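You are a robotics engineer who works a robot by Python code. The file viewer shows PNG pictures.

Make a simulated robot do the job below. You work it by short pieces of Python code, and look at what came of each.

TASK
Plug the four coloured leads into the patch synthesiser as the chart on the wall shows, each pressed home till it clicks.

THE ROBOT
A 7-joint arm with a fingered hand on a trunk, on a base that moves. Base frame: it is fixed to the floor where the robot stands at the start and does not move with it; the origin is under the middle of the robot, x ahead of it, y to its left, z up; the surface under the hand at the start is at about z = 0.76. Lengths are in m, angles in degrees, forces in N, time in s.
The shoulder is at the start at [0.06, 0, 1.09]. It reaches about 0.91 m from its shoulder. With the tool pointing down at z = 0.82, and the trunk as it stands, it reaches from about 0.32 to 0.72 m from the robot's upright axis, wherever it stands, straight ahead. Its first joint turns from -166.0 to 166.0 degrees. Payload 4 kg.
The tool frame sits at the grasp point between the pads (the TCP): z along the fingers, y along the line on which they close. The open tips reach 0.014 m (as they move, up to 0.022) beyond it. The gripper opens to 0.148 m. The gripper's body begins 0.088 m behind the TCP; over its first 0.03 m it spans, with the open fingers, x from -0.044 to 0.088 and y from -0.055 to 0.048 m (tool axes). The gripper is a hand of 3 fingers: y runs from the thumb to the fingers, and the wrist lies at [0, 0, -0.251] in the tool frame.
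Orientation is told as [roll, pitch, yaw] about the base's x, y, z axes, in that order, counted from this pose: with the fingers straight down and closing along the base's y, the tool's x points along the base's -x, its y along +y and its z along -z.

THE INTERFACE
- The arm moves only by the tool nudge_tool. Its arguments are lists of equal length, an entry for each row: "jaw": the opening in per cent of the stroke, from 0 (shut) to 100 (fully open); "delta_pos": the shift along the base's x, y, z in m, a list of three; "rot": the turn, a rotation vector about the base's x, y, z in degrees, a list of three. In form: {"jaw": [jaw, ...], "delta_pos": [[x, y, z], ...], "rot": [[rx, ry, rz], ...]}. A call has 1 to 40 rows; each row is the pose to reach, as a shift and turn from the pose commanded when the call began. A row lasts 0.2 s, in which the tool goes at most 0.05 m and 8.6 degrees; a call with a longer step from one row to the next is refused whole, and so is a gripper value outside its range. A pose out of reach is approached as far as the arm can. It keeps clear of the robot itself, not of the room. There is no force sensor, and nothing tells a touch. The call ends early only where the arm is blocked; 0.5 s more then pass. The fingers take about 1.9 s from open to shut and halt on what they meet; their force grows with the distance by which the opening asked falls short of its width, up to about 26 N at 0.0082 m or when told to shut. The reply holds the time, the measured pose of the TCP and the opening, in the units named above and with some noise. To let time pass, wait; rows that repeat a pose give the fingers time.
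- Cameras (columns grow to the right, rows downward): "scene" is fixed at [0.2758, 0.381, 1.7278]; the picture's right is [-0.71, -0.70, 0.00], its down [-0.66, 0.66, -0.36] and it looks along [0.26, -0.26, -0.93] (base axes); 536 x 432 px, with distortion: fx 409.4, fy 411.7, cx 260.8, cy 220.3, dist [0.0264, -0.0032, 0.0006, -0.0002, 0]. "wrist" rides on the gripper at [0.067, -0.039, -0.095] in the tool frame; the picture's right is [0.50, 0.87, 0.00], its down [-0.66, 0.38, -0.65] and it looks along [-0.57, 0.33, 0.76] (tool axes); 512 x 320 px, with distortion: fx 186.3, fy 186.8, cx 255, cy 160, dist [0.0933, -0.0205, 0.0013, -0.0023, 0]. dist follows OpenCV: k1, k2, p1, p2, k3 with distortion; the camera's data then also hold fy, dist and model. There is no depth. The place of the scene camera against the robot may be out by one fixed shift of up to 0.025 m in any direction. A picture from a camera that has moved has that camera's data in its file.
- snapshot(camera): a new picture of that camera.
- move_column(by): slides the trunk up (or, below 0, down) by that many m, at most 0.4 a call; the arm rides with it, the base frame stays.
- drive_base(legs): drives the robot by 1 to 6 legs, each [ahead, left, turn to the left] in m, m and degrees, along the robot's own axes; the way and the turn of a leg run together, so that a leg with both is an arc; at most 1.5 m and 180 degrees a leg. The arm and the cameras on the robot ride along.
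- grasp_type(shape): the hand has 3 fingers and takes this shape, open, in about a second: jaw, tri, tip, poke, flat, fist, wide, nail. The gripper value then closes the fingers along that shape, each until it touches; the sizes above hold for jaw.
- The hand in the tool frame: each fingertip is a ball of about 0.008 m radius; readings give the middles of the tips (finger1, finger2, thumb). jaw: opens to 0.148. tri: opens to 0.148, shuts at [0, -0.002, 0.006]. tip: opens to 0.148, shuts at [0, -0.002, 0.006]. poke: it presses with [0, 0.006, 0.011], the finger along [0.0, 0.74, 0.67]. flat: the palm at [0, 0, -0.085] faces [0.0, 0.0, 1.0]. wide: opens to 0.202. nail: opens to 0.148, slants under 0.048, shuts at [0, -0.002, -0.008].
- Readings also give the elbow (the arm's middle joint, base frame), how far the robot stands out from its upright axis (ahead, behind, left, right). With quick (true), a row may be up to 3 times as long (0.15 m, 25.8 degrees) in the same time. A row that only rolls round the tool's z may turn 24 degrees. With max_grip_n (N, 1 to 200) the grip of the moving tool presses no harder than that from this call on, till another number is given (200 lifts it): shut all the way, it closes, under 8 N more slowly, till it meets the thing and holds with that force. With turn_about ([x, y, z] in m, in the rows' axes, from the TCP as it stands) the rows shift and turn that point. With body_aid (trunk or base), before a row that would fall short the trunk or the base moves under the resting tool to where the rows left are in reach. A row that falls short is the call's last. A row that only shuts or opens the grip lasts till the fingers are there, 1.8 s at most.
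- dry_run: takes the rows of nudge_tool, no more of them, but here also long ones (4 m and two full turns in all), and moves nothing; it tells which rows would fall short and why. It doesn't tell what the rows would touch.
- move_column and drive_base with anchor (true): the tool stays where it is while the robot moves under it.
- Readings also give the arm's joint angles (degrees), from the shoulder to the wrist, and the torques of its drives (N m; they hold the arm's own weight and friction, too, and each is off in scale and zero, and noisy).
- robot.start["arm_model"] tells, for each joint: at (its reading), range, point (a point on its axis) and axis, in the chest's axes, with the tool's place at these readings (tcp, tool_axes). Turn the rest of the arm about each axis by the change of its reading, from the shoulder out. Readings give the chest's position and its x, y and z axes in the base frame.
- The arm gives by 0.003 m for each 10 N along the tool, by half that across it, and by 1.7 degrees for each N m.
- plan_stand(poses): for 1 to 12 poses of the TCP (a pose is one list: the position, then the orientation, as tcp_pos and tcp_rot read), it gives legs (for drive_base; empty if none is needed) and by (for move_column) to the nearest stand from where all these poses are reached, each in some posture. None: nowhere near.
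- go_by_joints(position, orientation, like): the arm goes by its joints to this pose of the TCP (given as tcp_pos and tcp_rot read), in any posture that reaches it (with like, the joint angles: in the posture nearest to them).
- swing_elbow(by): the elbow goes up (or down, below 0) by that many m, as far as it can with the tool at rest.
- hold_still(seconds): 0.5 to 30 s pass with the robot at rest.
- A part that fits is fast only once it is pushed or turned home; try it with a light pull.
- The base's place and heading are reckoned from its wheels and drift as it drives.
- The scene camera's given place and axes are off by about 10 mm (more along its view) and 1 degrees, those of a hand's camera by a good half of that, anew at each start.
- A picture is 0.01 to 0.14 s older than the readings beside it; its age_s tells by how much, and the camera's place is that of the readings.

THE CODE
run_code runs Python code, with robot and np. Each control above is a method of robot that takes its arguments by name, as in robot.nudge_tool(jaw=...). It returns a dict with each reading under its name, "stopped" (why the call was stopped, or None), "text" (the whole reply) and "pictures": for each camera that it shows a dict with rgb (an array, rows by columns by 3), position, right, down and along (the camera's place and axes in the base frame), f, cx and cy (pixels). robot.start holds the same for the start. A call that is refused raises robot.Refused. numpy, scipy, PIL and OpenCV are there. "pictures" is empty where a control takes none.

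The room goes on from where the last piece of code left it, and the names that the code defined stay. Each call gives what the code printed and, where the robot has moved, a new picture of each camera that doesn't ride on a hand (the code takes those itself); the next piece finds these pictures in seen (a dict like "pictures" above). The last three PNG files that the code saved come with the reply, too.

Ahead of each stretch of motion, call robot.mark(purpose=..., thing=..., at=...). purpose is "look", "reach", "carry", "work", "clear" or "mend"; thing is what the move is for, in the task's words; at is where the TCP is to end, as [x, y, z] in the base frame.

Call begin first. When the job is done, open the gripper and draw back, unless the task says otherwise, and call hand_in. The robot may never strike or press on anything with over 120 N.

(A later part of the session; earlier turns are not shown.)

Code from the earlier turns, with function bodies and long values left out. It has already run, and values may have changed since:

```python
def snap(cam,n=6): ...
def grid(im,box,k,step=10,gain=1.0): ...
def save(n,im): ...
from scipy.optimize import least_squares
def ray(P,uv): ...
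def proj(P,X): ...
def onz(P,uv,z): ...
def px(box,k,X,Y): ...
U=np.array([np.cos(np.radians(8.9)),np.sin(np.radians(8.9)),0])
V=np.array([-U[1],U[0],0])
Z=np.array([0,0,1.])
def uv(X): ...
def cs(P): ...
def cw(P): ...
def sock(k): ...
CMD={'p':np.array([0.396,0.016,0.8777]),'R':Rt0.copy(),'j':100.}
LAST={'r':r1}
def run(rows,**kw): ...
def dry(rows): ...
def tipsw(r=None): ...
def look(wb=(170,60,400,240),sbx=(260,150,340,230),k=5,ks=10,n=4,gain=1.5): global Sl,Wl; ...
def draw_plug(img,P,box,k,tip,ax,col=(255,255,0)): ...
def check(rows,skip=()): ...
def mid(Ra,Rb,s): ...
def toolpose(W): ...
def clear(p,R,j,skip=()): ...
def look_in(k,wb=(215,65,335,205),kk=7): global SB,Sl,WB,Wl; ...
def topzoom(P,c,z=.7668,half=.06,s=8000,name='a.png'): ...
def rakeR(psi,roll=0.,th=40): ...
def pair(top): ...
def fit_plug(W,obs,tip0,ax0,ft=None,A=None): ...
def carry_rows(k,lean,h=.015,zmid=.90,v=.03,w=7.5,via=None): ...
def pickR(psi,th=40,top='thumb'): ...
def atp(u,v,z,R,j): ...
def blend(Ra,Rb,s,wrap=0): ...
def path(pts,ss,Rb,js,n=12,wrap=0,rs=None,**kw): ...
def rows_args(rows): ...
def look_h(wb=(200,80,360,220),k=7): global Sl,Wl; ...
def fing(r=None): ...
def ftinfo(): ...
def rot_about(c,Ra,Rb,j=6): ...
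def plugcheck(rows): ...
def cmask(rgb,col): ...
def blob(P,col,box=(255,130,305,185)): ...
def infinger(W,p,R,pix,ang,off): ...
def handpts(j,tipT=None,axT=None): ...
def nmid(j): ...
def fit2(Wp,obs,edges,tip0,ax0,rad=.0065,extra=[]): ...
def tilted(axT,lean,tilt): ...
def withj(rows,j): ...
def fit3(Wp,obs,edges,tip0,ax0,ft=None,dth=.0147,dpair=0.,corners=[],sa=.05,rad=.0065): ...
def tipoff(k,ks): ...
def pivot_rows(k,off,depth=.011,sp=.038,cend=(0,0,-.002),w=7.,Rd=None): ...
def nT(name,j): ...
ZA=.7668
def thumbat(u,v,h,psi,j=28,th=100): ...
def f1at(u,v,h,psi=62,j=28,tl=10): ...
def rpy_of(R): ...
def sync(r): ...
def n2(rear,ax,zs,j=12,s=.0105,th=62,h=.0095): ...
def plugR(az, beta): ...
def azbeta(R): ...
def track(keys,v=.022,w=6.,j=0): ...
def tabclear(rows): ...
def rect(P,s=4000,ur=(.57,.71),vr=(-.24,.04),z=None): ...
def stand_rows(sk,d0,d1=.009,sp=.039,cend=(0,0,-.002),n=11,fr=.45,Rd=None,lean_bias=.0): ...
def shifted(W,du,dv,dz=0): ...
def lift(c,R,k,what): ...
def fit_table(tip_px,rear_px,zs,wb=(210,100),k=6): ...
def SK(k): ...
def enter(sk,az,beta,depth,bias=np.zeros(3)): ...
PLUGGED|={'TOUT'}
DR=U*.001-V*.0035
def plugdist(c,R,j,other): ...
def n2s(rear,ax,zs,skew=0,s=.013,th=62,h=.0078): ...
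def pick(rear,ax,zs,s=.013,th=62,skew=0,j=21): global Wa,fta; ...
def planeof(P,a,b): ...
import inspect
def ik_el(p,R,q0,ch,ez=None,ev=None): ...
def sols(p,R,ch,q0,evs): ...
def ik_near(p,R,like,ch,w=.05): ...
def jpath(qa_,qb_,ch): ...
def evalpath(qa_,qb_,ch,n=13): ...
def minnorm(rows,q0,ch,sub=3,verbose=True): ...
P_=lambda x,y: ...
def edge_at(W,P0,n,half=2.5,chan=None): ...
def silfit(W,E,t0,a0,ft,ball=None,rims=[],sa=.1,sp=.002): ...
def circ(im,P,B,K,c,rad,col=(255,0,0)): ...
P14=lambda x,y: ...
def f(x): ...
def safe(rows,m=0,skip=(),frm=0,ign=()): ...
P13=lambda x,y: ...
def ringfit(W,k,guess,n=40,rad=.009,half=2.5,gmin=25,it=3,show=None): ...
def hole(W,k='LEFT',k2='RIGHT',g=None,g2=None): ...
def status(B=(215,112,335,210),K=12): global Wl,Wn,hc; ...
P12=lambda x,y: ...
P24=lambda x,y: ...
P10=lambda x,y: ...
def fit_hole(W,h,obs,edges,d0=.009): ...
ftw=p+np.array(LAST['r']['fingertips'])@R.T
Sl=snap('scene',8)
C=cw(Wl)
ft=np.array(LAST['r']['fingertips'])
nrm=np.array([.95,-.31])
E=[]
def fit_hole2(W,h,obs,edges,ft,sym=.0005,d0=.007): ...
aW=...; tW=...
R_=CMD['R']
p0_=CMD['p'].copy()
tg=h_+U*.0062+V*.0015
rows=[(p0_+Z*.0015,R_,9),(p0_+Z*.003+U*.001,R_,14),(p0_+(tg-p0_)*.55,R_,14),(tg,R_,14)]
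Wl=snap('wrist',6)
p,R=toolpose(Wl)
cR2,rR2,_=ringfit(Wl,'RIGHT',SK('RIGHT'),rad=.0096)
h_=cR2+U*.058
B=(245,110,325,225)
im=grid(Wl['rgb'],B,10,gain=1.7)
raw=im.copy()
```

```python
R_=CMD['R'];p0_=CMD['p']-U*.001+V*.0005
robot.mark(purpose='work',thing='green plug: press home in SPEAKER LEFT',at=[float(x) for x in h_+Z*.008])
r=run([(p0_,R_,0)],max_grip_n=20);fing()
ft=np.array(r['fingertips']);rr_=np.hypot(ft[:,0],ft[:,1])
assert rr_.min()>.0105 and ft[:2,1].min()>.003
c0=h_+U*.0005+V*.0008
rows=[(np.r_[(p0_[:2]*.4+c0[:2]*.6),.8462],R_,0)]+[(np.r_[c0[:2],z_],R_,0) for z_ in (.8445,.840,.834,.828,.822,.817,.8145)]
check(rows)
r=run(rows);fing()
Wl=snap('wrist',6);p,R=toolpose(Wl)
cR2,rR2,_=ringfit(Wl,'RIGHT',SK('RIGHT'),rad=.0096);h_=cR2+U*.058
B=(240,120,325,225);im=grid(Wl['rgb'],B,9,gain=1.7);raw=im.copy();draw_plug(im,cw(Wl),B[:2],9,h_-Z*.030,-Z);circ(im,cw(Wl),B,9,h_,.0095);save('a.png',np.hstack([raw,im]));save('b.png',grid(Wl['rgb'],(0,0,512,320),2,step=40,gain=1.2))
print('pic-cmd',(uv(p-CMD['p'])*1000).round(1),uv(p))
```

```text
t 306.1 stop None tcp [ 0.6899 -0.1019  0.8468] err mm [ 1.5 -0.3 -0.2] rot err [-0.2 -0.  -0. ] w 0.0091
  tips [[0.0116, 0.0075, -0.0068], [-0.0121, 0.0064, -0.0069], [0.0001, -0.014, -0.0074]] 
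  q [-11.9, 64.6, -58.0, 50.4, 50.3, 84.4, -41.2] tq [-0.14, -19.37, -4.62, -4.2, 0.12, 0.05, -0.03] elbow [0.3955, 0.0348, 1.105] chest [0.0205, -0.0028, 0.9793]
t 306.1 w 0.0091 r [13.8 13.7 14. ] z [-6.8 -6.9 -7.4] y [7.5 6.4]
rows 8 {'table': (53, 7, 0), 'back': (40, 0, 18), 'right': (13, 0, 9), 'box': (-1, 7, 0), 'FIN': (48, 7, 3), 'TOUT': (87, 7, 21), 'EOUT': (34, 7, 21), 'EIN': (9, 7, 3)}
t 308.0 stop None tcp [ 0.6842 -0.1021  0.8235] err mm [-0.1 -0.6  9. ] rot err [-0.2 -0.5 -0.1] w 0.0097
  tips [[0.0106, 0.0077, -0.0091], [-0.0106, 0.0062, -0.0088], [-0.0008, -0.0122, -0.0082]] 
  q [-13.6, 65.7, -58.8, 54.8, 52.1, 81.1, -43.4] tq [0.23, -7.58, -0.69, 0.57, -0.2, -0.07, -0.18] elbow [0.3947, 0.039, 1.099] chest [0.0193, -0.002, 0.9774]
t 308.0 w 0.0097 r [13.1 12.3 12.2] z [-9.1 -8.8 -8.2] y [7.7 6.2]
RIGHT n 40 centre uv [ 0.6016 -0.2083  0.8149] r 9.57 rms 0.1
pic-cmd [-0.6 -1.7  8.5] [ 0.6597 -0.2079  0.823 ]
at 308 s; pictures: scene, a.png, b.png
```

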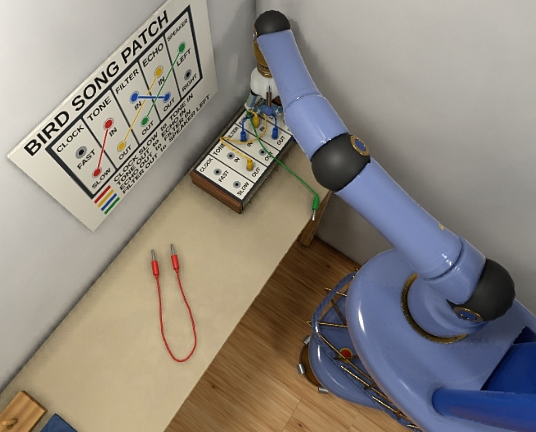

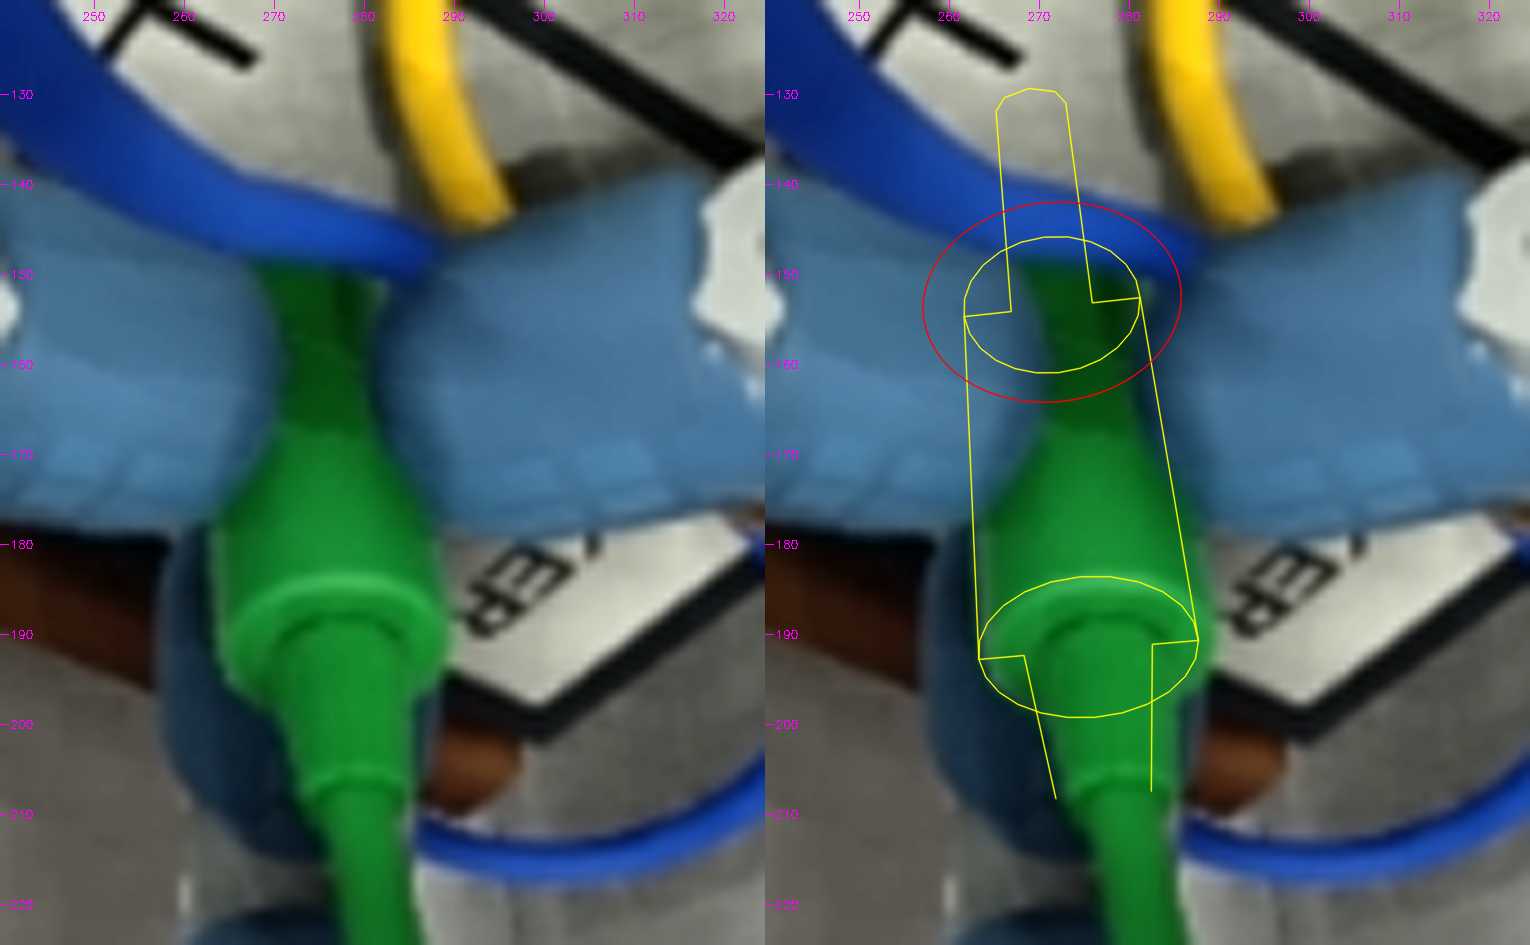

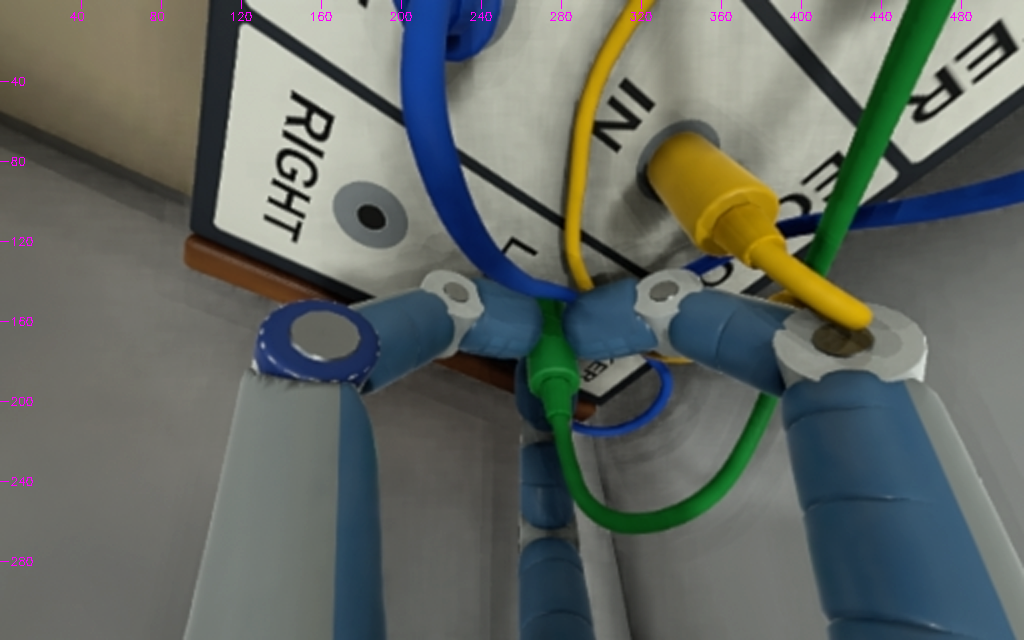

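```python
R_=CMD['R'];c0=CMD['p'].copy()
r=run([(c0-Z*.0025,R_,0)]);z1=r['tcp_pos'][2]
robot.mark(purpose='work',thing='green plug in SPEAKER LEFT: light pull to try it',at=[float(c0[0]),float(c0[1]),.827])
r=run([(np.r_[c0[:2],z_],R_,0) for z_ in (.819,.825,.828)]);fing()
Wl=snap('wrist',6);p,R=toolpose(Wl)
cR2,rR2,_=ringfit(Wl,'RIGHT',SK('RIGHT'),rad=.0096);h_=cR2+U*.058
B=(240,120,325,225);im=grid(Wl['rgb'],B,9,gain=1.7);raw=im.copy();draw_plug(im,cw(Wl),B[:2],9,h_-Z*.030,-Z);circ(im,cw(Wl),B,9,h_,.0095);save('a.png',np.hstack([raw,im]))
Sl=snap('scene',6);save('b.png',grid(Sl['rgb'],(230,130,350,250),8,step=10))
print('pic-cmd',(uv(p-CMD['p'])*1000).round(1),uv(p))
```

```text
t 308.4 stop None tcp [ 0.6842 -0.102   0.8233] err mm [-0.1 -0.5 11.3] rot err [-0.2 -0.5 -0.1] w 0.01
  tips [[0.011, 0.0063, -0.0091], [-0.0115, 0.0066, -0.0087], [-0.0008, -0.0122, -0.0093]] 
  q [-13.6, 65.7, -58.7, 54.8, 52.1, 81.1, -43.3] tq [-0.94, -5.81, 0.5, 0.84, 0.17, -0.27, -0.15] elbow [0.3947, 0.039, 1.099] chest [0.0189, -0.0021, 0.9773]
t 309.3 stop None tcp [ 0.6849 -0.1017  0.8251] err mm [ 0.6 -0.2 -2.9] rot err [-0.   0.1 -0.1] w 0.0076
  tips [[0.01, 0.006, -0.0076], [-0.0119, 0.0053, -0.0083], [-0.0002, -0.0134, -0.0081]] 
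  q [-13.4, 65.4, -58.5, 54.3, 51.5, 81.8, -42.9] tq [-1.32, -23.99, -5.85, -6.42, 0.59, -0.34, -0.08] elbow [0.3908, 0.0376, 1.1] chest [0.02, -0.0036, 0.9766]
t 309.3 w 0.0076 r [11.7 13.  13.4] z [-7.6 -8.3 -8.1] y [6.  5.3]
RIGHT n 40 centre uv [ 0.6021 -0.2079  0.8149] r 9.64 rms 0.2
pic-cmd [ 0.5 -0.3 -2.6] [ 0.6608 -0.2065  0.8254]
at 309 s; pictures: scene, a.png, b.png
```

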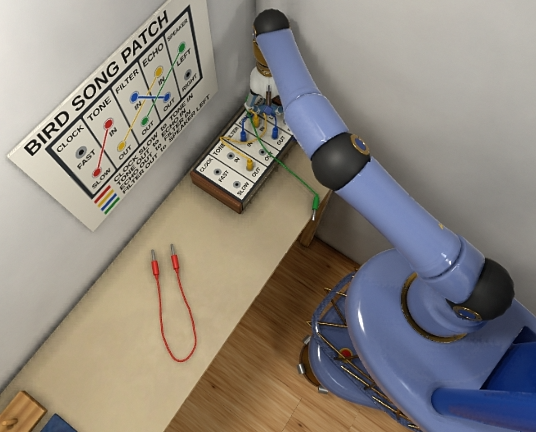

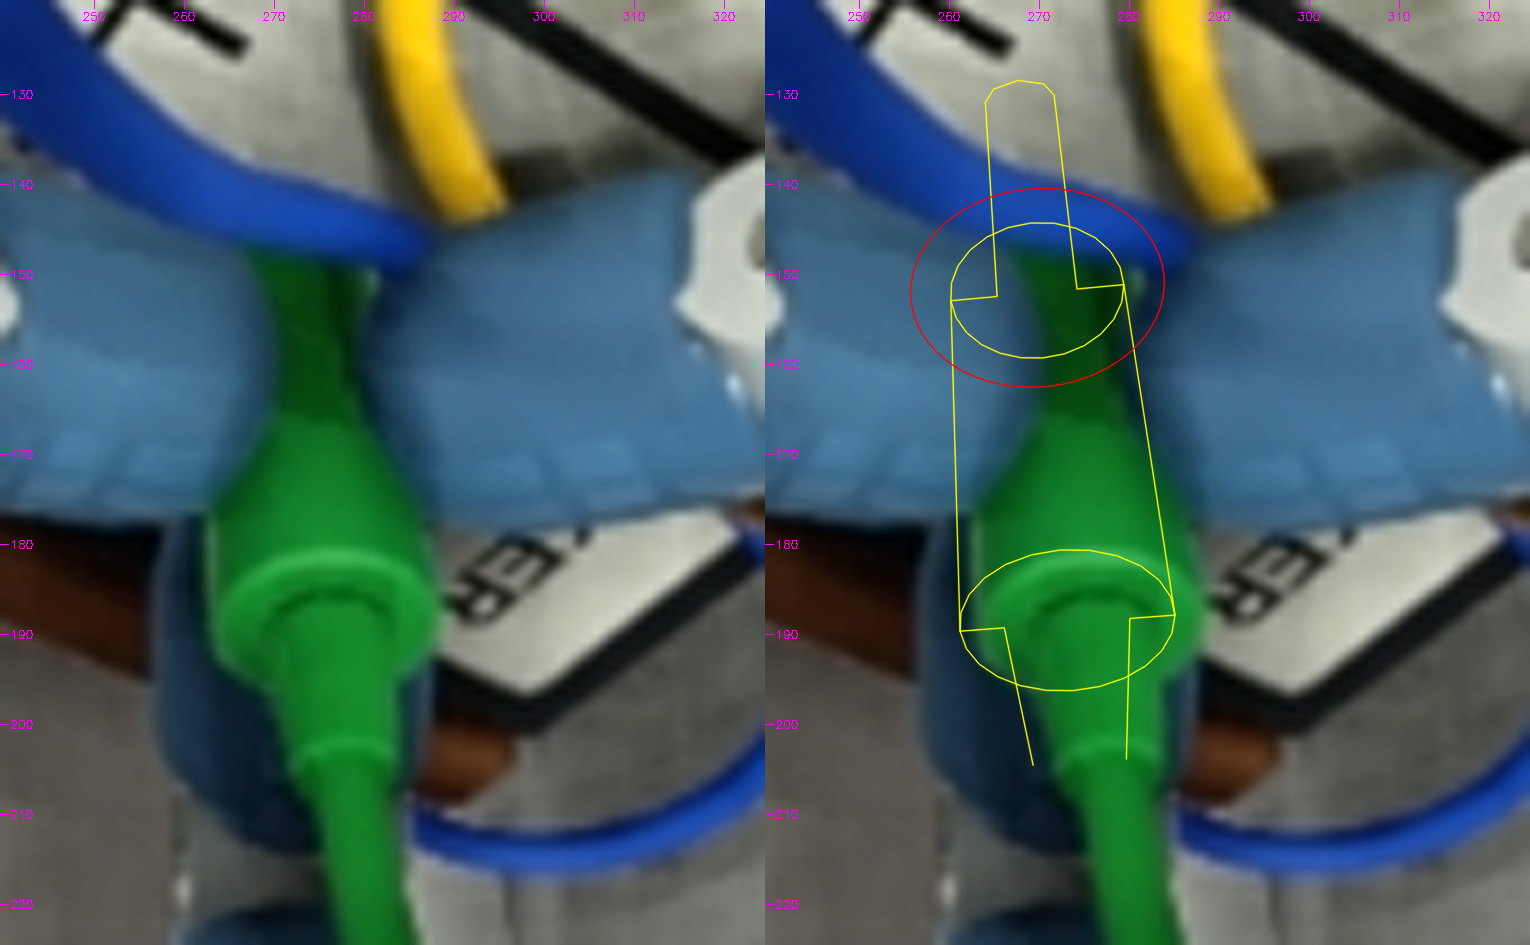

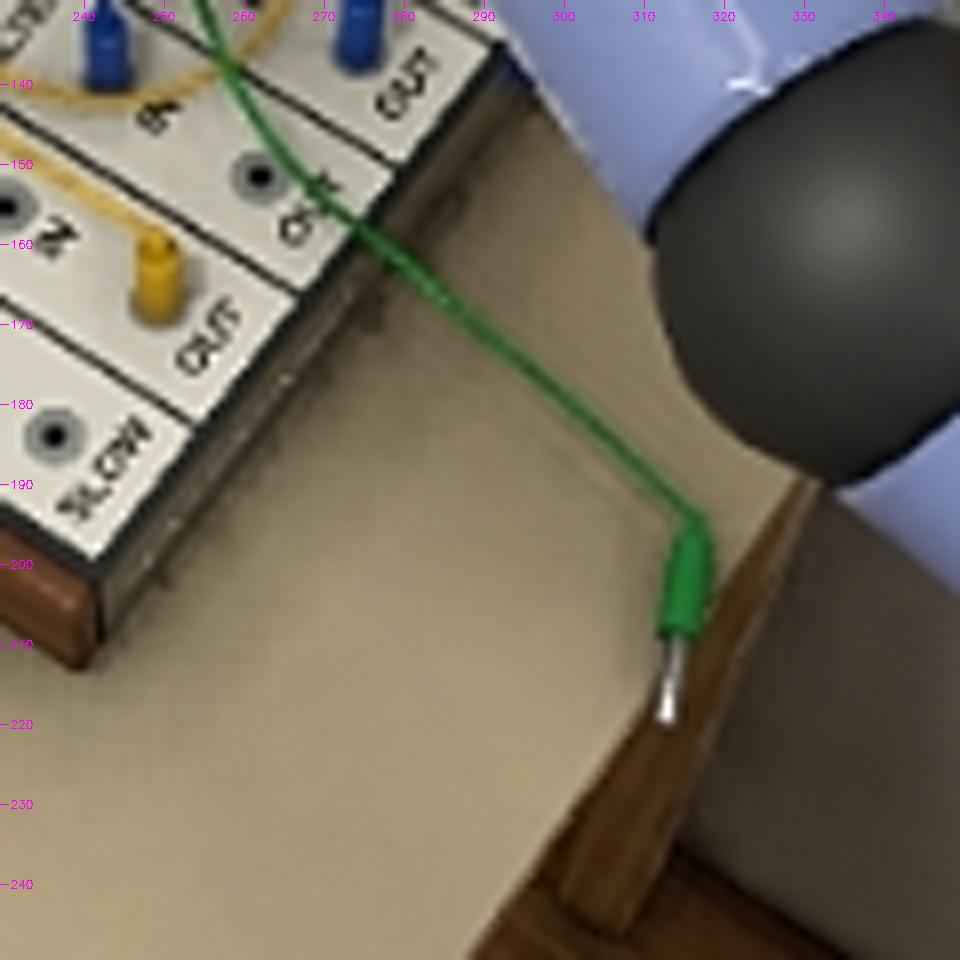

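```python
PLUGGED.add('LEFT')
R_=CMD['R'];c0=CMD['p'].copy();c0[2]=.8255
rows=[(c0,R_,9),(c0+Z*.002,R_,16),(c0+Z*.012,R_,17),(c0+Z*.030-U*.001,R_,18),(c0+Z*.048-U*.006+V*.002,R_,20),(c0+Z*.062-U*.018+V*.006,R_,21),(c0+Z*.068-U*.030+V*.010,R_,21)]
check(rows,skip=('LEFT',))
robot.mark(purpose='clear',thing='green plug in SPEAKER LEFT',at=[float(x) for x in rows[-1][0]])
r=run(rows,max_grip_n=5)
Wl=snap('wrist',6);Sl=snap('scene',8)
save('a.png',grid(Wl['rgb'],(180,20,380,170),6,gain=1.5));save('b.png',grid(Sl['rgb'],(230,130,350,250),8,step=10));save('c.png',grid(Wl['rgb'],(0,0,512,320),2,step=40,gain=1.2))
```

```text
rows 7 {'table': (64, 0, 0), 'back': (42, 0, 18), 'right': (10, 3, 9), 'box': (10, 0, 0), 'FIN': (47, 1, 3), 'EIN': (11, 1, 2), 'EOUT': (43, 0, 15), 'TOUT': (93, 0, 21)}
t 311.1 stop None tcp [ 0.6542 -0.0959  0.8933] err mm [ 1.1  0.4 -0.2] rot err [-0.1 -0.   0. ] w 0.0316
  tips [[0.0218, 0.0118, -0.0082], [-0.0199, 0.011, -0.0081], [0.0006, -0.0237, -0.0087]] 
  q [-18.5, 56.9, -62.5, 62.0, 48.3, 84.9, -45.4] tq [0.39, -17.56, -5.62, -4.37, -0.1, 0.04, -0.04] elbow [0.3627, 0.0603, 1.144] chest [0.0196, -0.0026, 0.9766]
at 311 s; pictures: scene, a.png, b.png, c.png
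```

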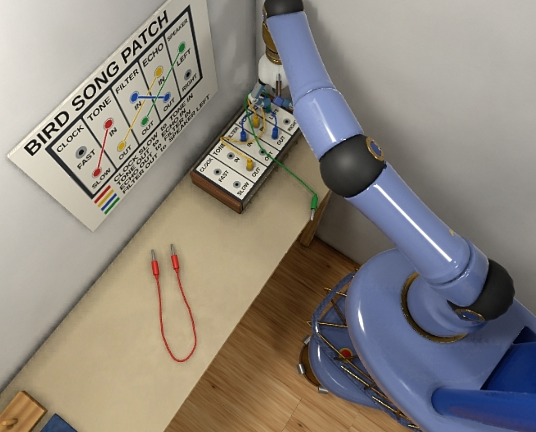

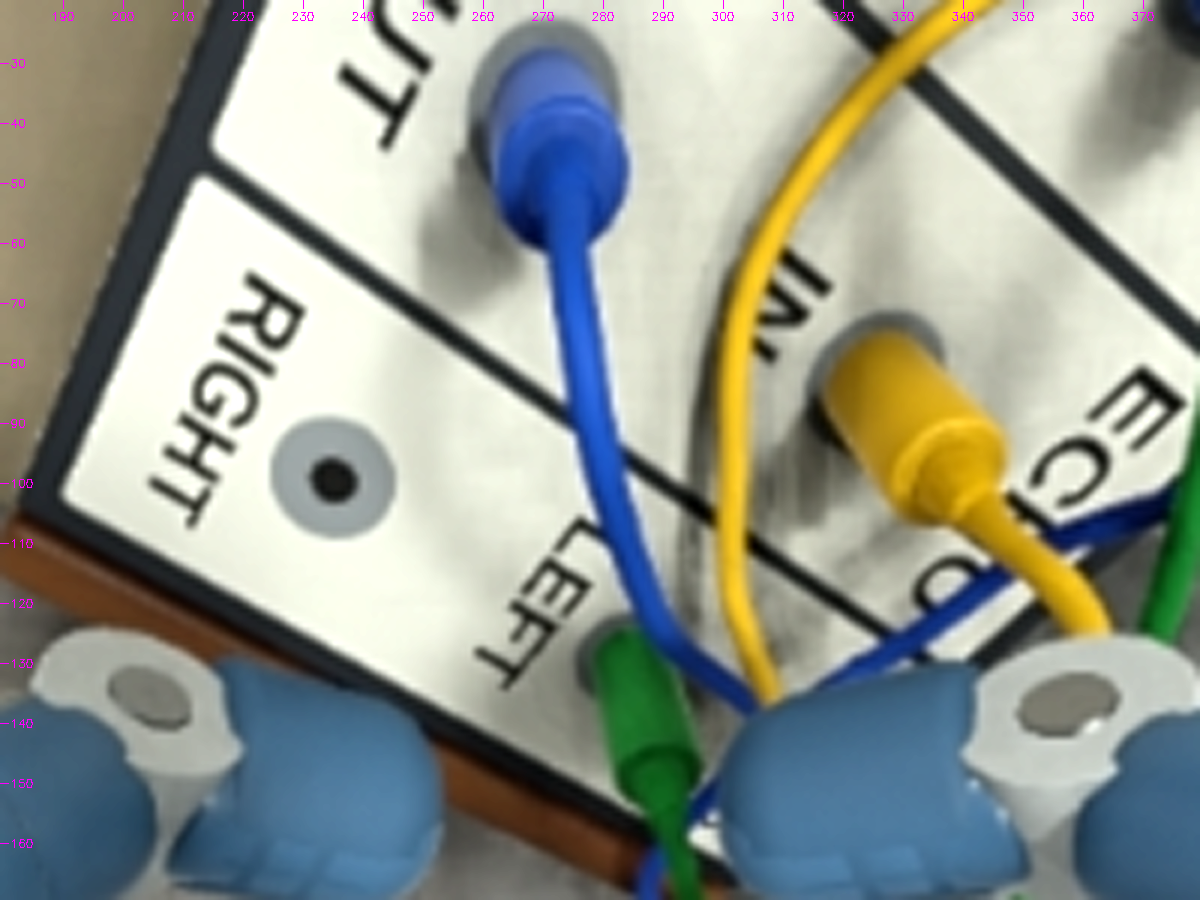

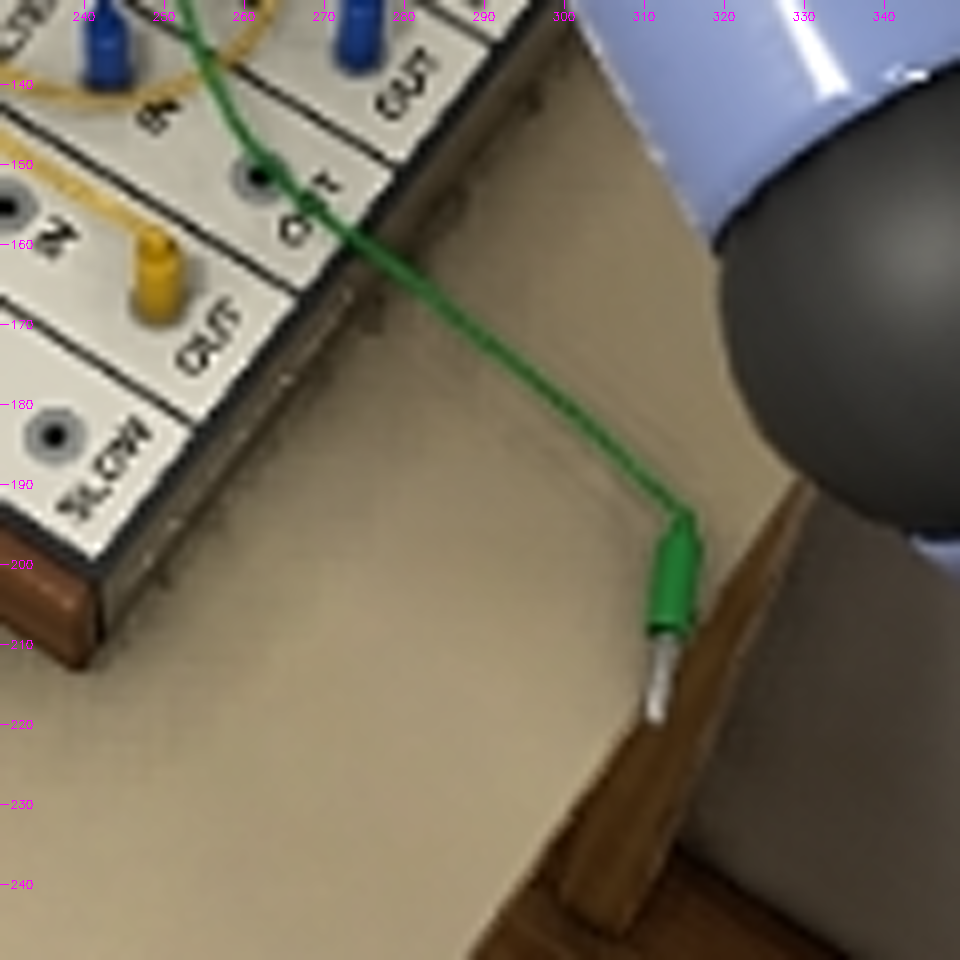

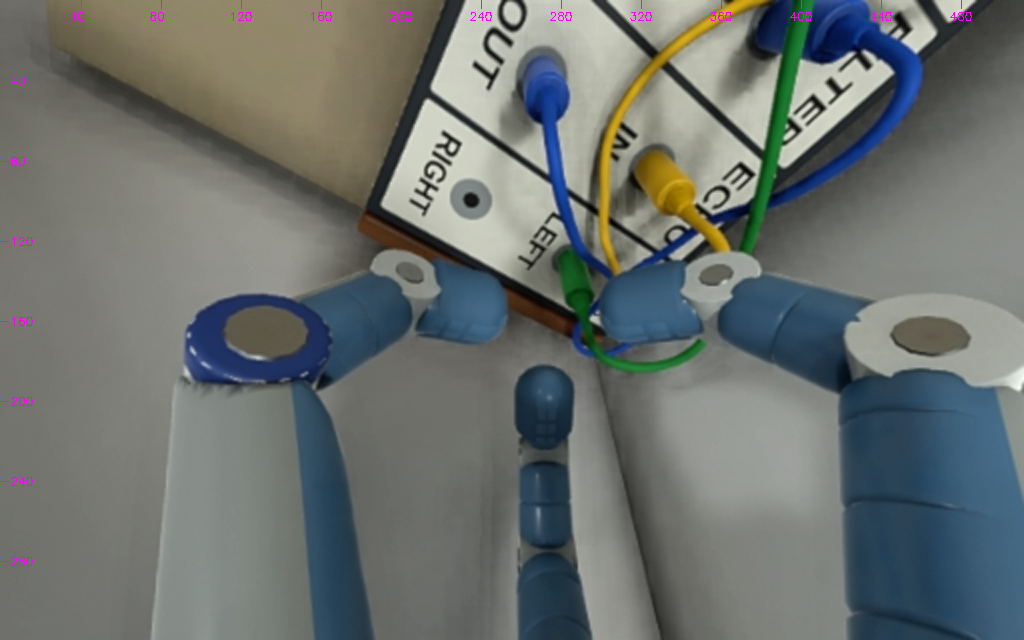

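```python
Sc_=cs(Sl);P8=lambda x,y:px((230,130),8,x,y)
fr_=onz(Sc_,P8(668,632),ZA)[0]+DR;tp_=onz(Sc_,P8(655,722),ZA)[0]+DR;re_=onz(Sc_,P8(679,545),ZA)[0]+DR
print(uv(np.array([re_,fr_,tp_])),np.linalg.norm(re_-fr_),np.linalg.norm(fr_-tp_))
axG=(tp_-re_)/np.linalg.norm(tp_-re_);rG=fr_-axG*.032;print('az',np.degrees(np.arctan2(axG[1],axG[0])))
print('edge',uv(onz(Sc_,np.array([P8(650,700),P8(735,570),P8(520,880)]),.7605)+DR))
cG,RG=n2s(rG,axG,.7605,0);preG=cG+Z*.035
print(uv(cG),clear(cG,RG,21))
c0=CMD['p']
rows=path([U*.57-V*.18+Z*.900,U*.49-V*.125+Z*.868,preG+Z*.012+U*.004,preG],[.3,.62,.9,1],RG,[21,21,21,21],v=.03,w=7.5)
safe(rows,5);dry(rows)
q=np.radians(LAST['r']['joint angles']);ch=np.array(LAST['r']['chest position']);o=minnorm(rows,q,ch)
```

```text
[[ 0.4359 -0.0916  0.7668]
 [ 0.423  -0.0649  0.7668]
 [ 0.4103 -0.0375  0.7668]] 0.029703630854756014 0.030190307255043732
az 124.20830065566646
edge [[ 0.4161 -0.0452  0.7605]
 [ 0.4177 -0.0975  0.7605]
 [ 0.417   0.0267  0.7605]]
[ 0.4264 -0.0722  0.7656] {'table': (np.float64(-0.002263340304077037), 0), 'back': (np.float64(0.22923363681112804), 20), 'right': (np.float64(0.05731836874862981), 20), 'box': (np.float64(0.0580462086148293), 3), 'FIN': (np.float64(0.14700312215441447), 3), 'LEFT': (np.float64(0.1721343450341314), 18), 'EIN': (np.float64(0.15659196422295416), 3), 'EOUT': (np.float64(0.10138899851737491), 18), 'TOUT': (np.float64(0.08392867755157278), 21)}
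rows 13 {'table': (33, 12, 0), 'back': (77, 0, 18), 'right': (18, 1, 9), 'box': (59, 12, 3), 'FIN': (66, 0, 1), 'LEFT': (36, 0, 6), 'EIN': (39, 0, 1), 'EOUT': (37, 2, 0), 'TOUT': (79, 8, 3)}
every row is in reach
fingertips at the last pose, as now bent (base frame): [[0.458, -0.006, 0.801], [0.424, -0.028, 0.802], [0.423, 0.008, 0.819]]
   [-19.  56. -63.  63.  48.  86. -43.] [0.369 0.001 1.149]
   [-22.  52. -66.  75.  49.  90. -32.] [0.354 0.016 1.171]
   [-31.  49. -70.  93.  50.  89. -21.] [0.334 0.052 1.188]
   [-38.  49. -71. 108.  54.  86. -12.] [0.325 0.084 1.187]
   [-36.  54. -68. 111.  57.  88.  -4.] [0.343 0.082 1.165]
   [-36.  54. -68. 111.  57.  88.  -4.] [0.343 0.082 1.165]
at 311 s; pictures: scene
```

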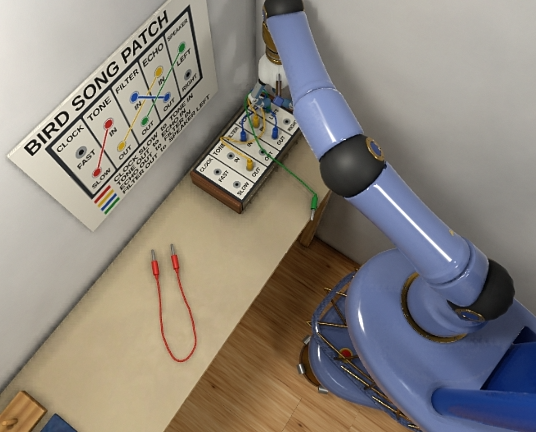

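```python
e1=onz(Sc_,P8(358,240),.817)[0]+DR;e0=onz(Sc_,P8(684,512),.768)[0]+DR;print(uv(e1),uv(e0))
def corddist(c,R,j):
    H=handpts(j);X=c+H[:,:3]@R.T;d=e1-e0;s=np.clip((X-e0)@d/(d@d),0,1);D=np.linalg.norm(X-e0-s[:,None]*d,axis=1)-H[:,3]-.002;return round(D.min()*1000,1),int(D.argmin())
for sk_ in (-10,0,10):
    c_,R_=n2s(rG,axG,.7605,sk_);print(sk_,corddist(c_,R_,21),corddist(c_,R_,0))
print([corddist(*r_) for r_ in rows])
assert min(corddist(*r_)[0] for r_ in rows)>8
robot.mark(purpose='reach',thing='green lead, second plug',at=[float(x) for x in cG])
r=run(rows)
look(wb=(210,60,370,200),sbx=(280,170,350,240),k=7,ks=12)
```

```text
[ 0.5646 -0.098   0.817 ] [ 0.4405 -0.1015  0.768 ]
-10 (np.float64(-7.5), 3) (np.float64(-6.2), 3)
0 (np.float64(-6.1), 3) (np.float64(-4.7), 3)
10 (np.float64(4.8), 3) (np.float64(4.8), 3)
[(np.float64(124.9), 12), (np.float64(120.0), 0), (np.float64(112.3), 0), (np.float64(104.5), 0), (np.float64(92.6), 0), (np.float64(79.9), 0), (np.float64(68.4), 1), (np.float64(59.6), 1), (np.float64(50.9), 1), (np.float64(43.1), 1), (np.float64(34.1), 1), (np.float64(23.7), 1), (np.float64(18.9), 1)]
t 314.0 stop None tcp [ 0.4341 -0.0049  0.7993] err mm [ 1.7  0.4 -1.3] rot err [ 0.2  0.2 -0.1] w 0.0316
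  tips [[0.0218, 0.0118, -0.0082], [-0.0199, 0.011, -0.0081], [0.0006, -0.0237, -0.0087]] 
  q [-35.4, 54.2, -68.1, 111.1, 57.7, 88.7, -4.0] tq [0.17, -13.21, -5.73, -3.1, -0.09, 0.57, -0.05] elbow [0.3287, 0.1324, 1.1635] chest [0.0218, -0.0028, 0.9793]
at 314 s; pictures: scene, a.png, b.png
```

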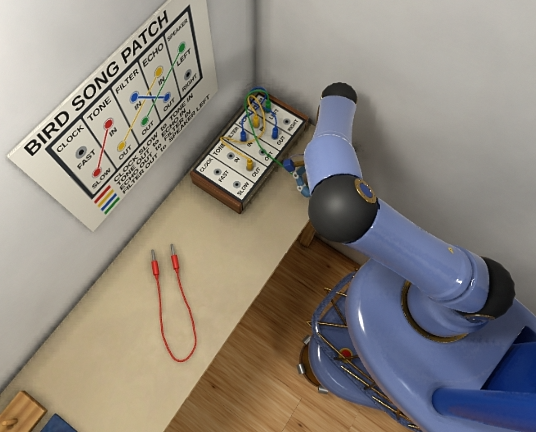

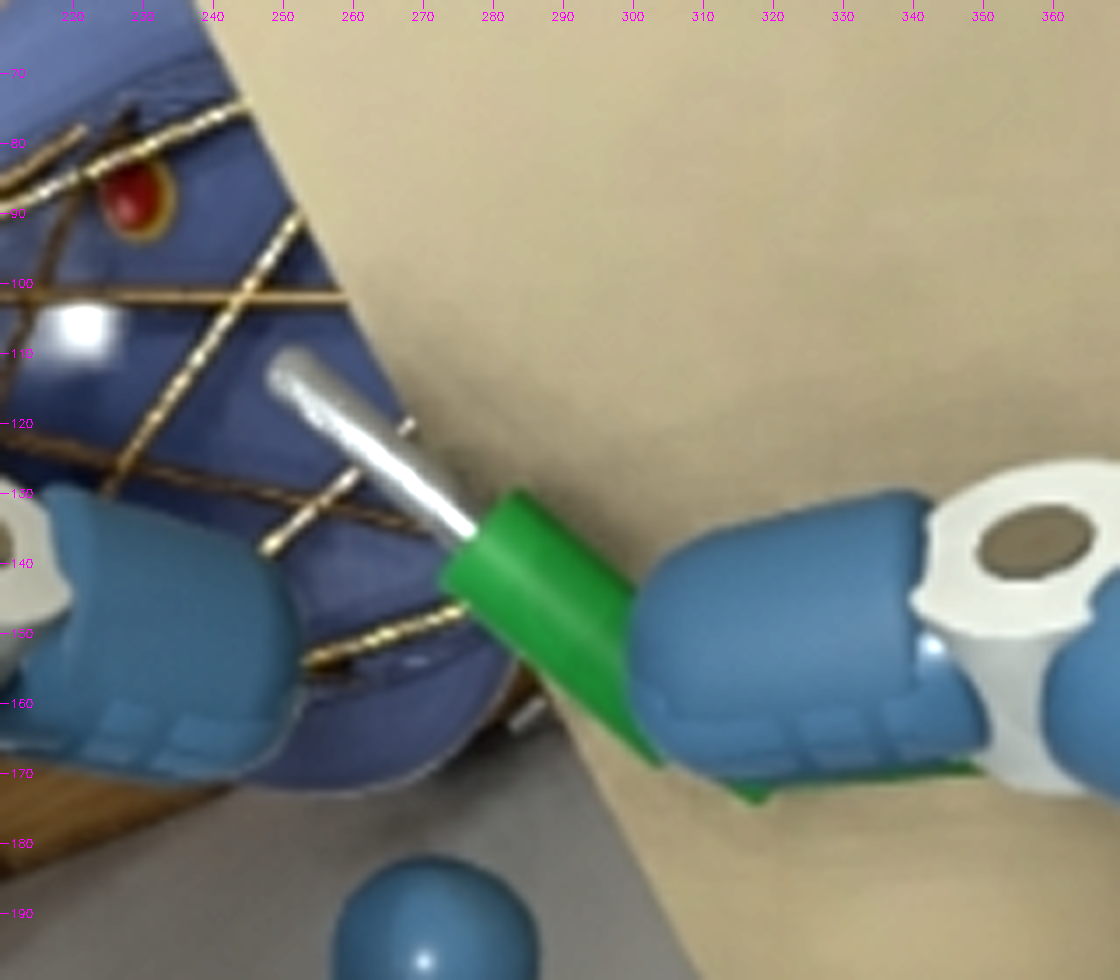

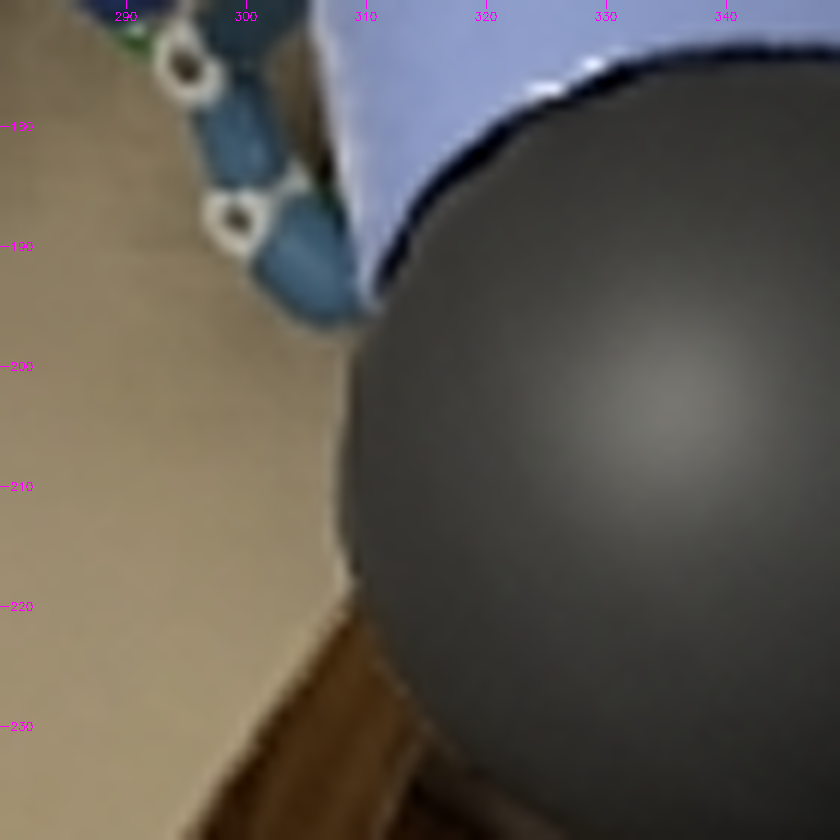

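```python
C=cw(Wl);P7=lambda x,y:px((210,60),7,x,y)
bl_=onz(C,P7(290,373),ZA)[0];fr_=onz(C,P7(479,535),ZA)[0]
axG=(bl_-fr_)/np.linalg.norm(bl_-fr_);rG=fr_-axG*.032
print(uv(np.array([rG,fr_,bl_])),np.linalg.norm(bl_-fr_),np.degrees(np.arctan2(axG[1],axG[0])))
p,R=toolpose(Wl);print('pic-cmd',(uv(p-CMD['p'])*1000).round(1))
im=grid(Wl['rgb'],(210,60,370,200),7,gain=1.3);draw_plug(im,C,(210,60),7,fr_+axG*.03,axG);save('a.png',im)
save('b.png',grid(Wl['rgb'],(0,0,512,320),2,step=40,gain=1.2))
print('edge',uv(onz(C,np.array([P7(200,0),P7(350,300),P7(690,960)]),.7605)))
e0=rG-axG*.010
for sk_ in (8,11,14):
    c_,R_=n2s(rG,axG,.7605,sk_,s=.012);print(sk_,corddist(c_,R_,21),corddist(c_+Z*.01,R_,21),corddist(c_,R_,0))
```

```text
[[ 0.4355 -0.0926  0.7668]
 [ 0.4223 -0.0635  0.7668]
 [ 0.4107 -0.038   0.7668]] 0.027950611702134674 123.36793445746117
pic-cmd [-0.2 -0.  -0.4]
edge [[ 0.4183 -0.0004  0.7605]
 [ 0.4183 -0.0343  0.7605]
 [ 0.4186 -0.1236  0.7605]]
8 (np.float64(2.2), 3) (np.float64(6.0), 3) (np.float64(2.6), 3)
11 (np.float64(5.6), 3) (np.float64(8.8), 3) (np.float64(5.6), 3)
14 (np.float64(8.9), 3) (np.float64(11.7), 3) (np.float64(8.6), 3)
at 314 s; pictures: a.png, b.png
```

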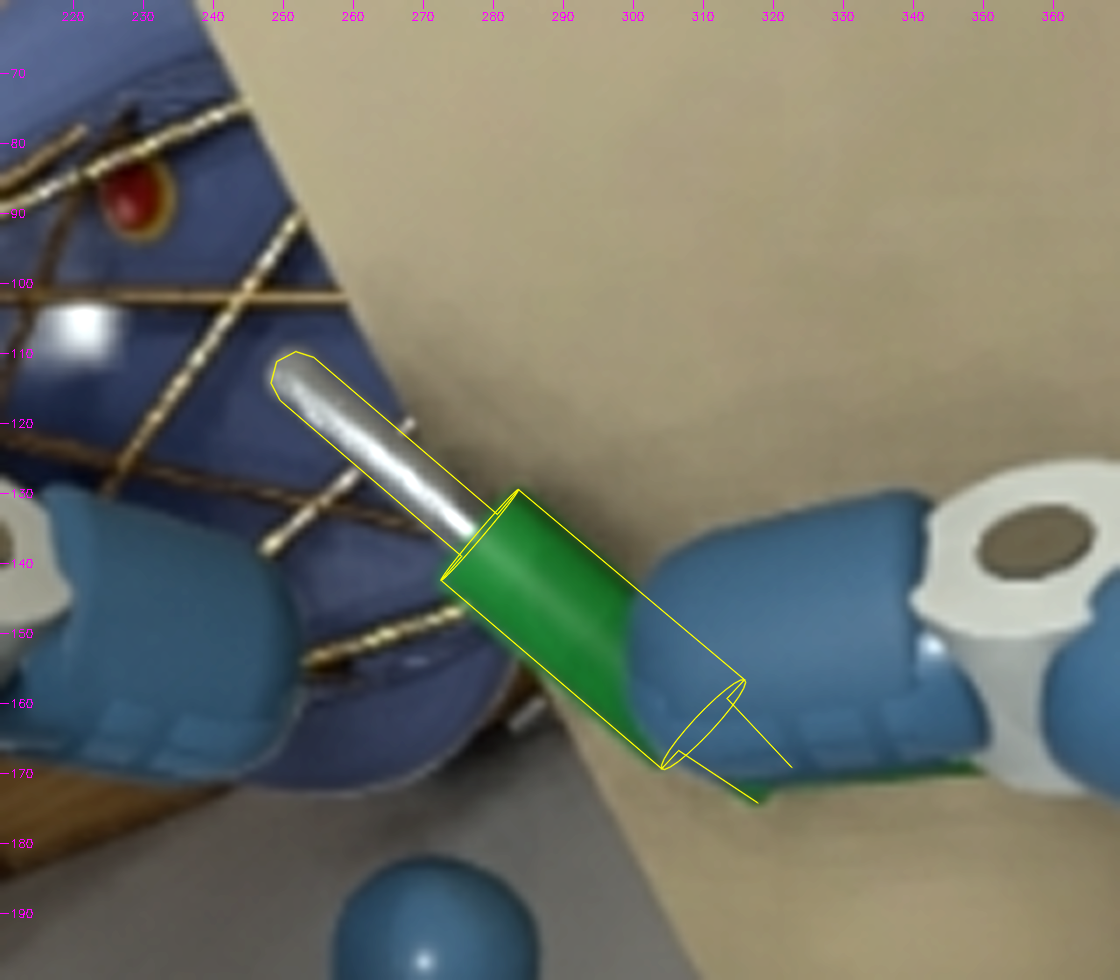

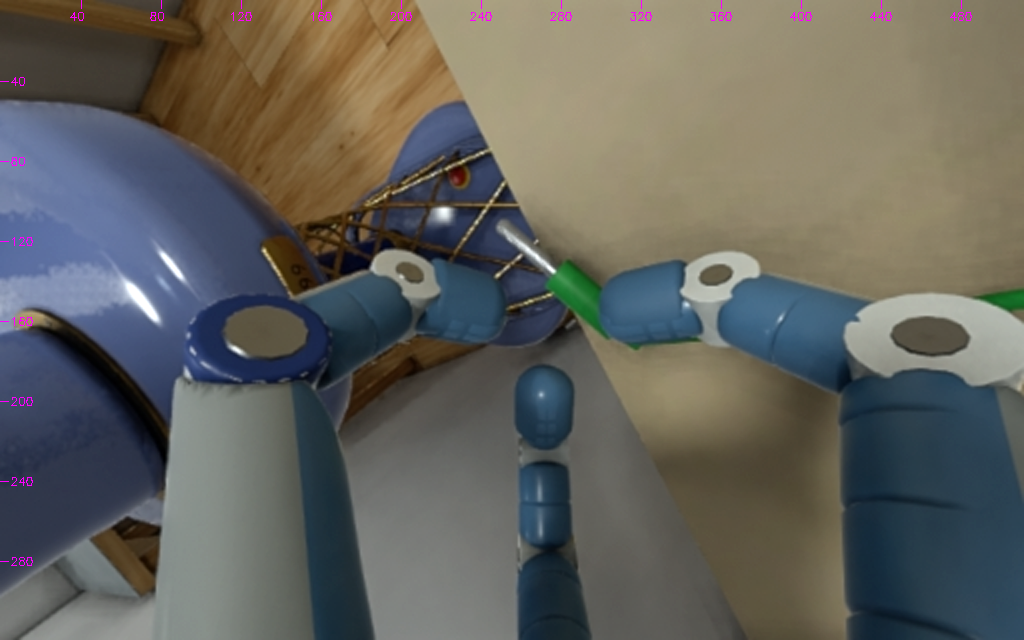

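```python
cB,RB=n2s(rG,axG,.7604,11,s=.0125)
R0_=CMD['R']
rows=[(cB+Z*h,mid(R0_,RB,f_),21) for h,f_ in ((.028,.4),(.017,.85),(.008,1),(.0025,1),(0,1))]
print([corddist(*r_) for r_ in rows])
robot.mark(purpose='reach',thing='green lead, second plug',at=[float(x) for x in cB])
r=run(rows);fing();print((tipsw()[:,2]-.7605).round(4))
Wk=snap('wrist',1);save('b.png',grid(Wk['rgb'],(210,100,370,230),6,gain=1.3))
p,R=toolpose(Wk);print('plug off centre mm',(R.T@(rG+axG*.0125-p)*1000).round(1))
r=run([(cB,RB,0)],max_grip_n=5);fing();print((tipsw()[:,2]-.7605).round(4))
Wa=snap('wrist',3);fta=np.array(r['fingertips']);save('c.png',grid(Wa['rgb'],(210,100,370,230),6,gain=1.4))
```

```text
[(np.float64(17.7), 2), (np.float64(11.9), 3), (np.float64(8.2), 3), (np.float64(6.4), 3), (np.float64(6.0), 3)]
t 315.4 stop None tcp [ 0.4313 -0.0066  0.7653] err mm [ 1.3 -0.8 -0.2] rot err [-0.1 -0.1 -0.5] w 0.0319
  tips [[0.0212, 0.0108, -0.0087], [-0.0209, 0.011, -0.009], [0.0006, -0.0237, -0.0087]] 
  q [-34.6, 58.0, -64.2, 109.4, 57.3, 85.7, -11.7] tq [0.24, -12.62, -5.45, -2.18, -0.21, 0.03, -0.05] elbow [0.3407, 0.1366, 1.1411] chest [0.0197, -0.0028, 0.9777]
t 315.4 w 0.0319 r [23.8 23.6 23.7] z [-8.7 -9.  -8.7] y [10.8 11. ]
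[0.0074 0.0076 0.0236]
plug off centre mm [-0.7  8.9 -4.8]
t 316.8 stop None tcp [ 0.4308 -0.0055  0.7645] err mm [ 0.8  0.3 -1. ] rot err [-0.  -0.  -0.4] w 0.0164
  tips [[0.0141, 0.0074, -0.0089], [-0.0119, 0.0055, -0.0085], [0.0003, -0.0162, -0.0092]] 
  q [-34.6, 58.1, -64.1, 109.4, 57.4, 85.6, -11.7] tq [0.33, -13.53, -6.19, -2.48, -0.11, 0.3, -0.08] elbow [0.3426, 0.1365, 1.1395] chest [0.0198, -0.0027, 0.9777]
t 316.8 w 0.0164 r [15.9 13.1 16.2] z [-8.9 -8.5 -9.2] y [7.4 5.5]
[0.0084 0.0089 0.0197]
at 317 s; pictures: scene, b.png, c.png
```

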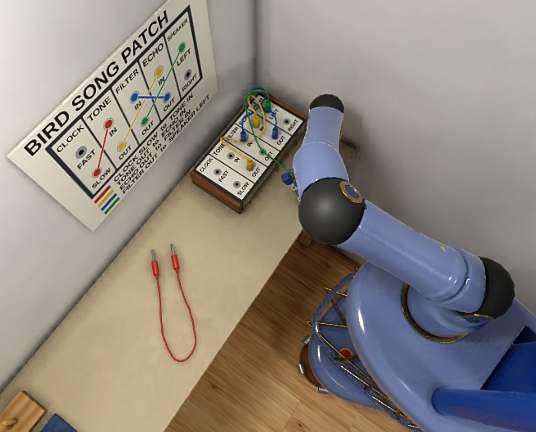

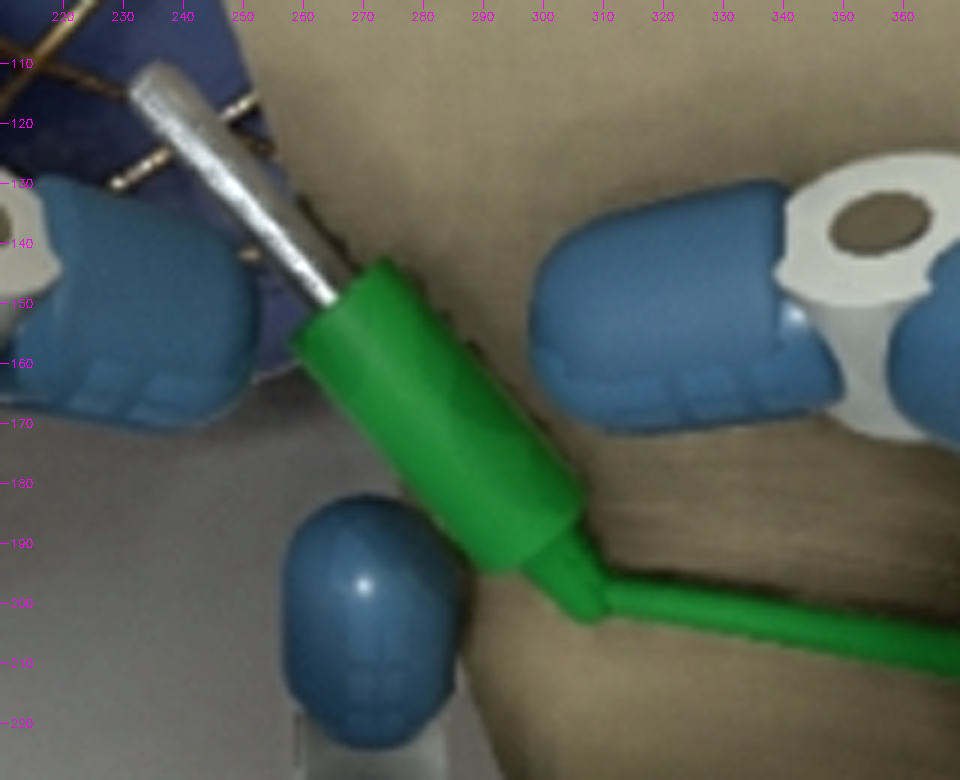

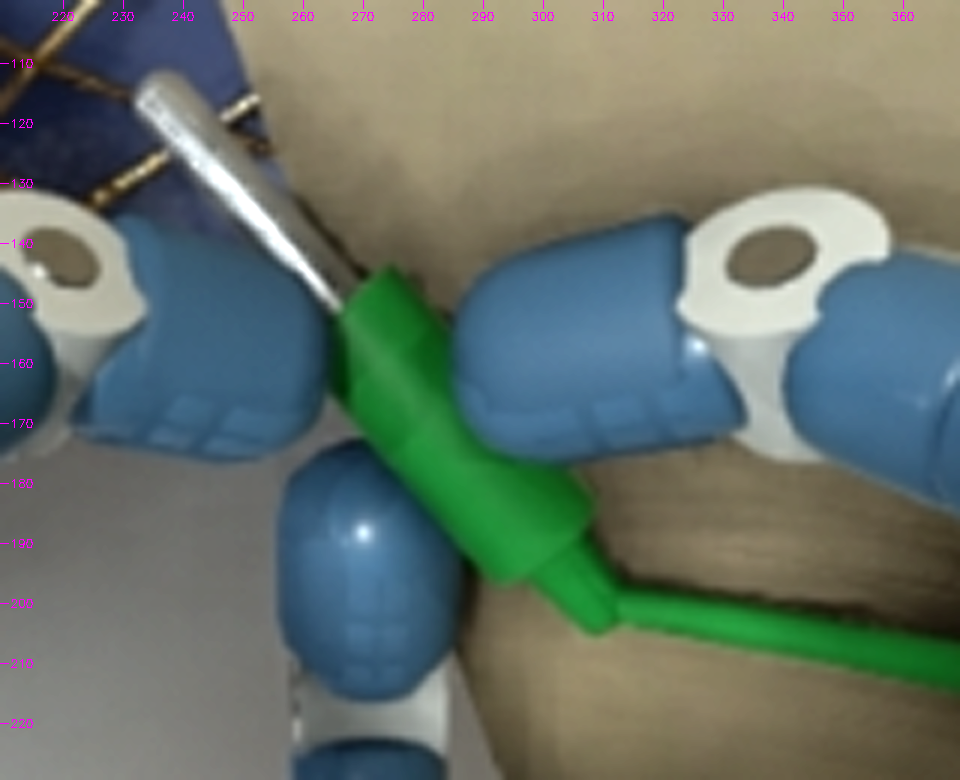

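```python
tip0,ax0=fit_table((163,100),(548,548),.7605)
lift(cB,RB,'FOUT','green lead, second plug to FILTER OUT')
Wn=snap('wrist',10);Wl=Wn;B=(222,104,332,210);save('a.png',grid(Wn['rgb'],B,12,gain=1.6))
Sl=snap('scene',4);save('b.png',grid(Sl['rgb'],(200,70,340,210),7,step=10))
```

```text
on table: length 60.5 [ 0.0094 -0.0336  0.0166] [ 0.1882 -0.8674  0.4606] [14.  12.8 15.1]
t 318.1 stop None tcp [ 0.4306 -0.0064  0.7868] err mm [ 0.6 -0.6 -1.7] rot err [-0.1 -0.1 -0.5] w 0.0158
  tips [[0.0141, 0.0074, -0.0089], [-0.0119, 0.0055, -0.0085], [0.0003, -0.0162, -0.0092]] 
  q [-35.5, 55.5, -65.8, 109.2, 55.0, 87.1, -10.3] tq [0.0, -14.37, -6.23, -3.12, -0.17, 0.59, -0.03] elbow [0.3329, 0.1362, 1.1575] chest [0.0199, -0.0028, 0.9777]
t 318.1 w 0.0158 r [15.9 13.1 16.2] z [-8.9 -8.5 -9.2] y [7.4 5.5]
at 318 s; pictures: scene, a.png, b.png
```

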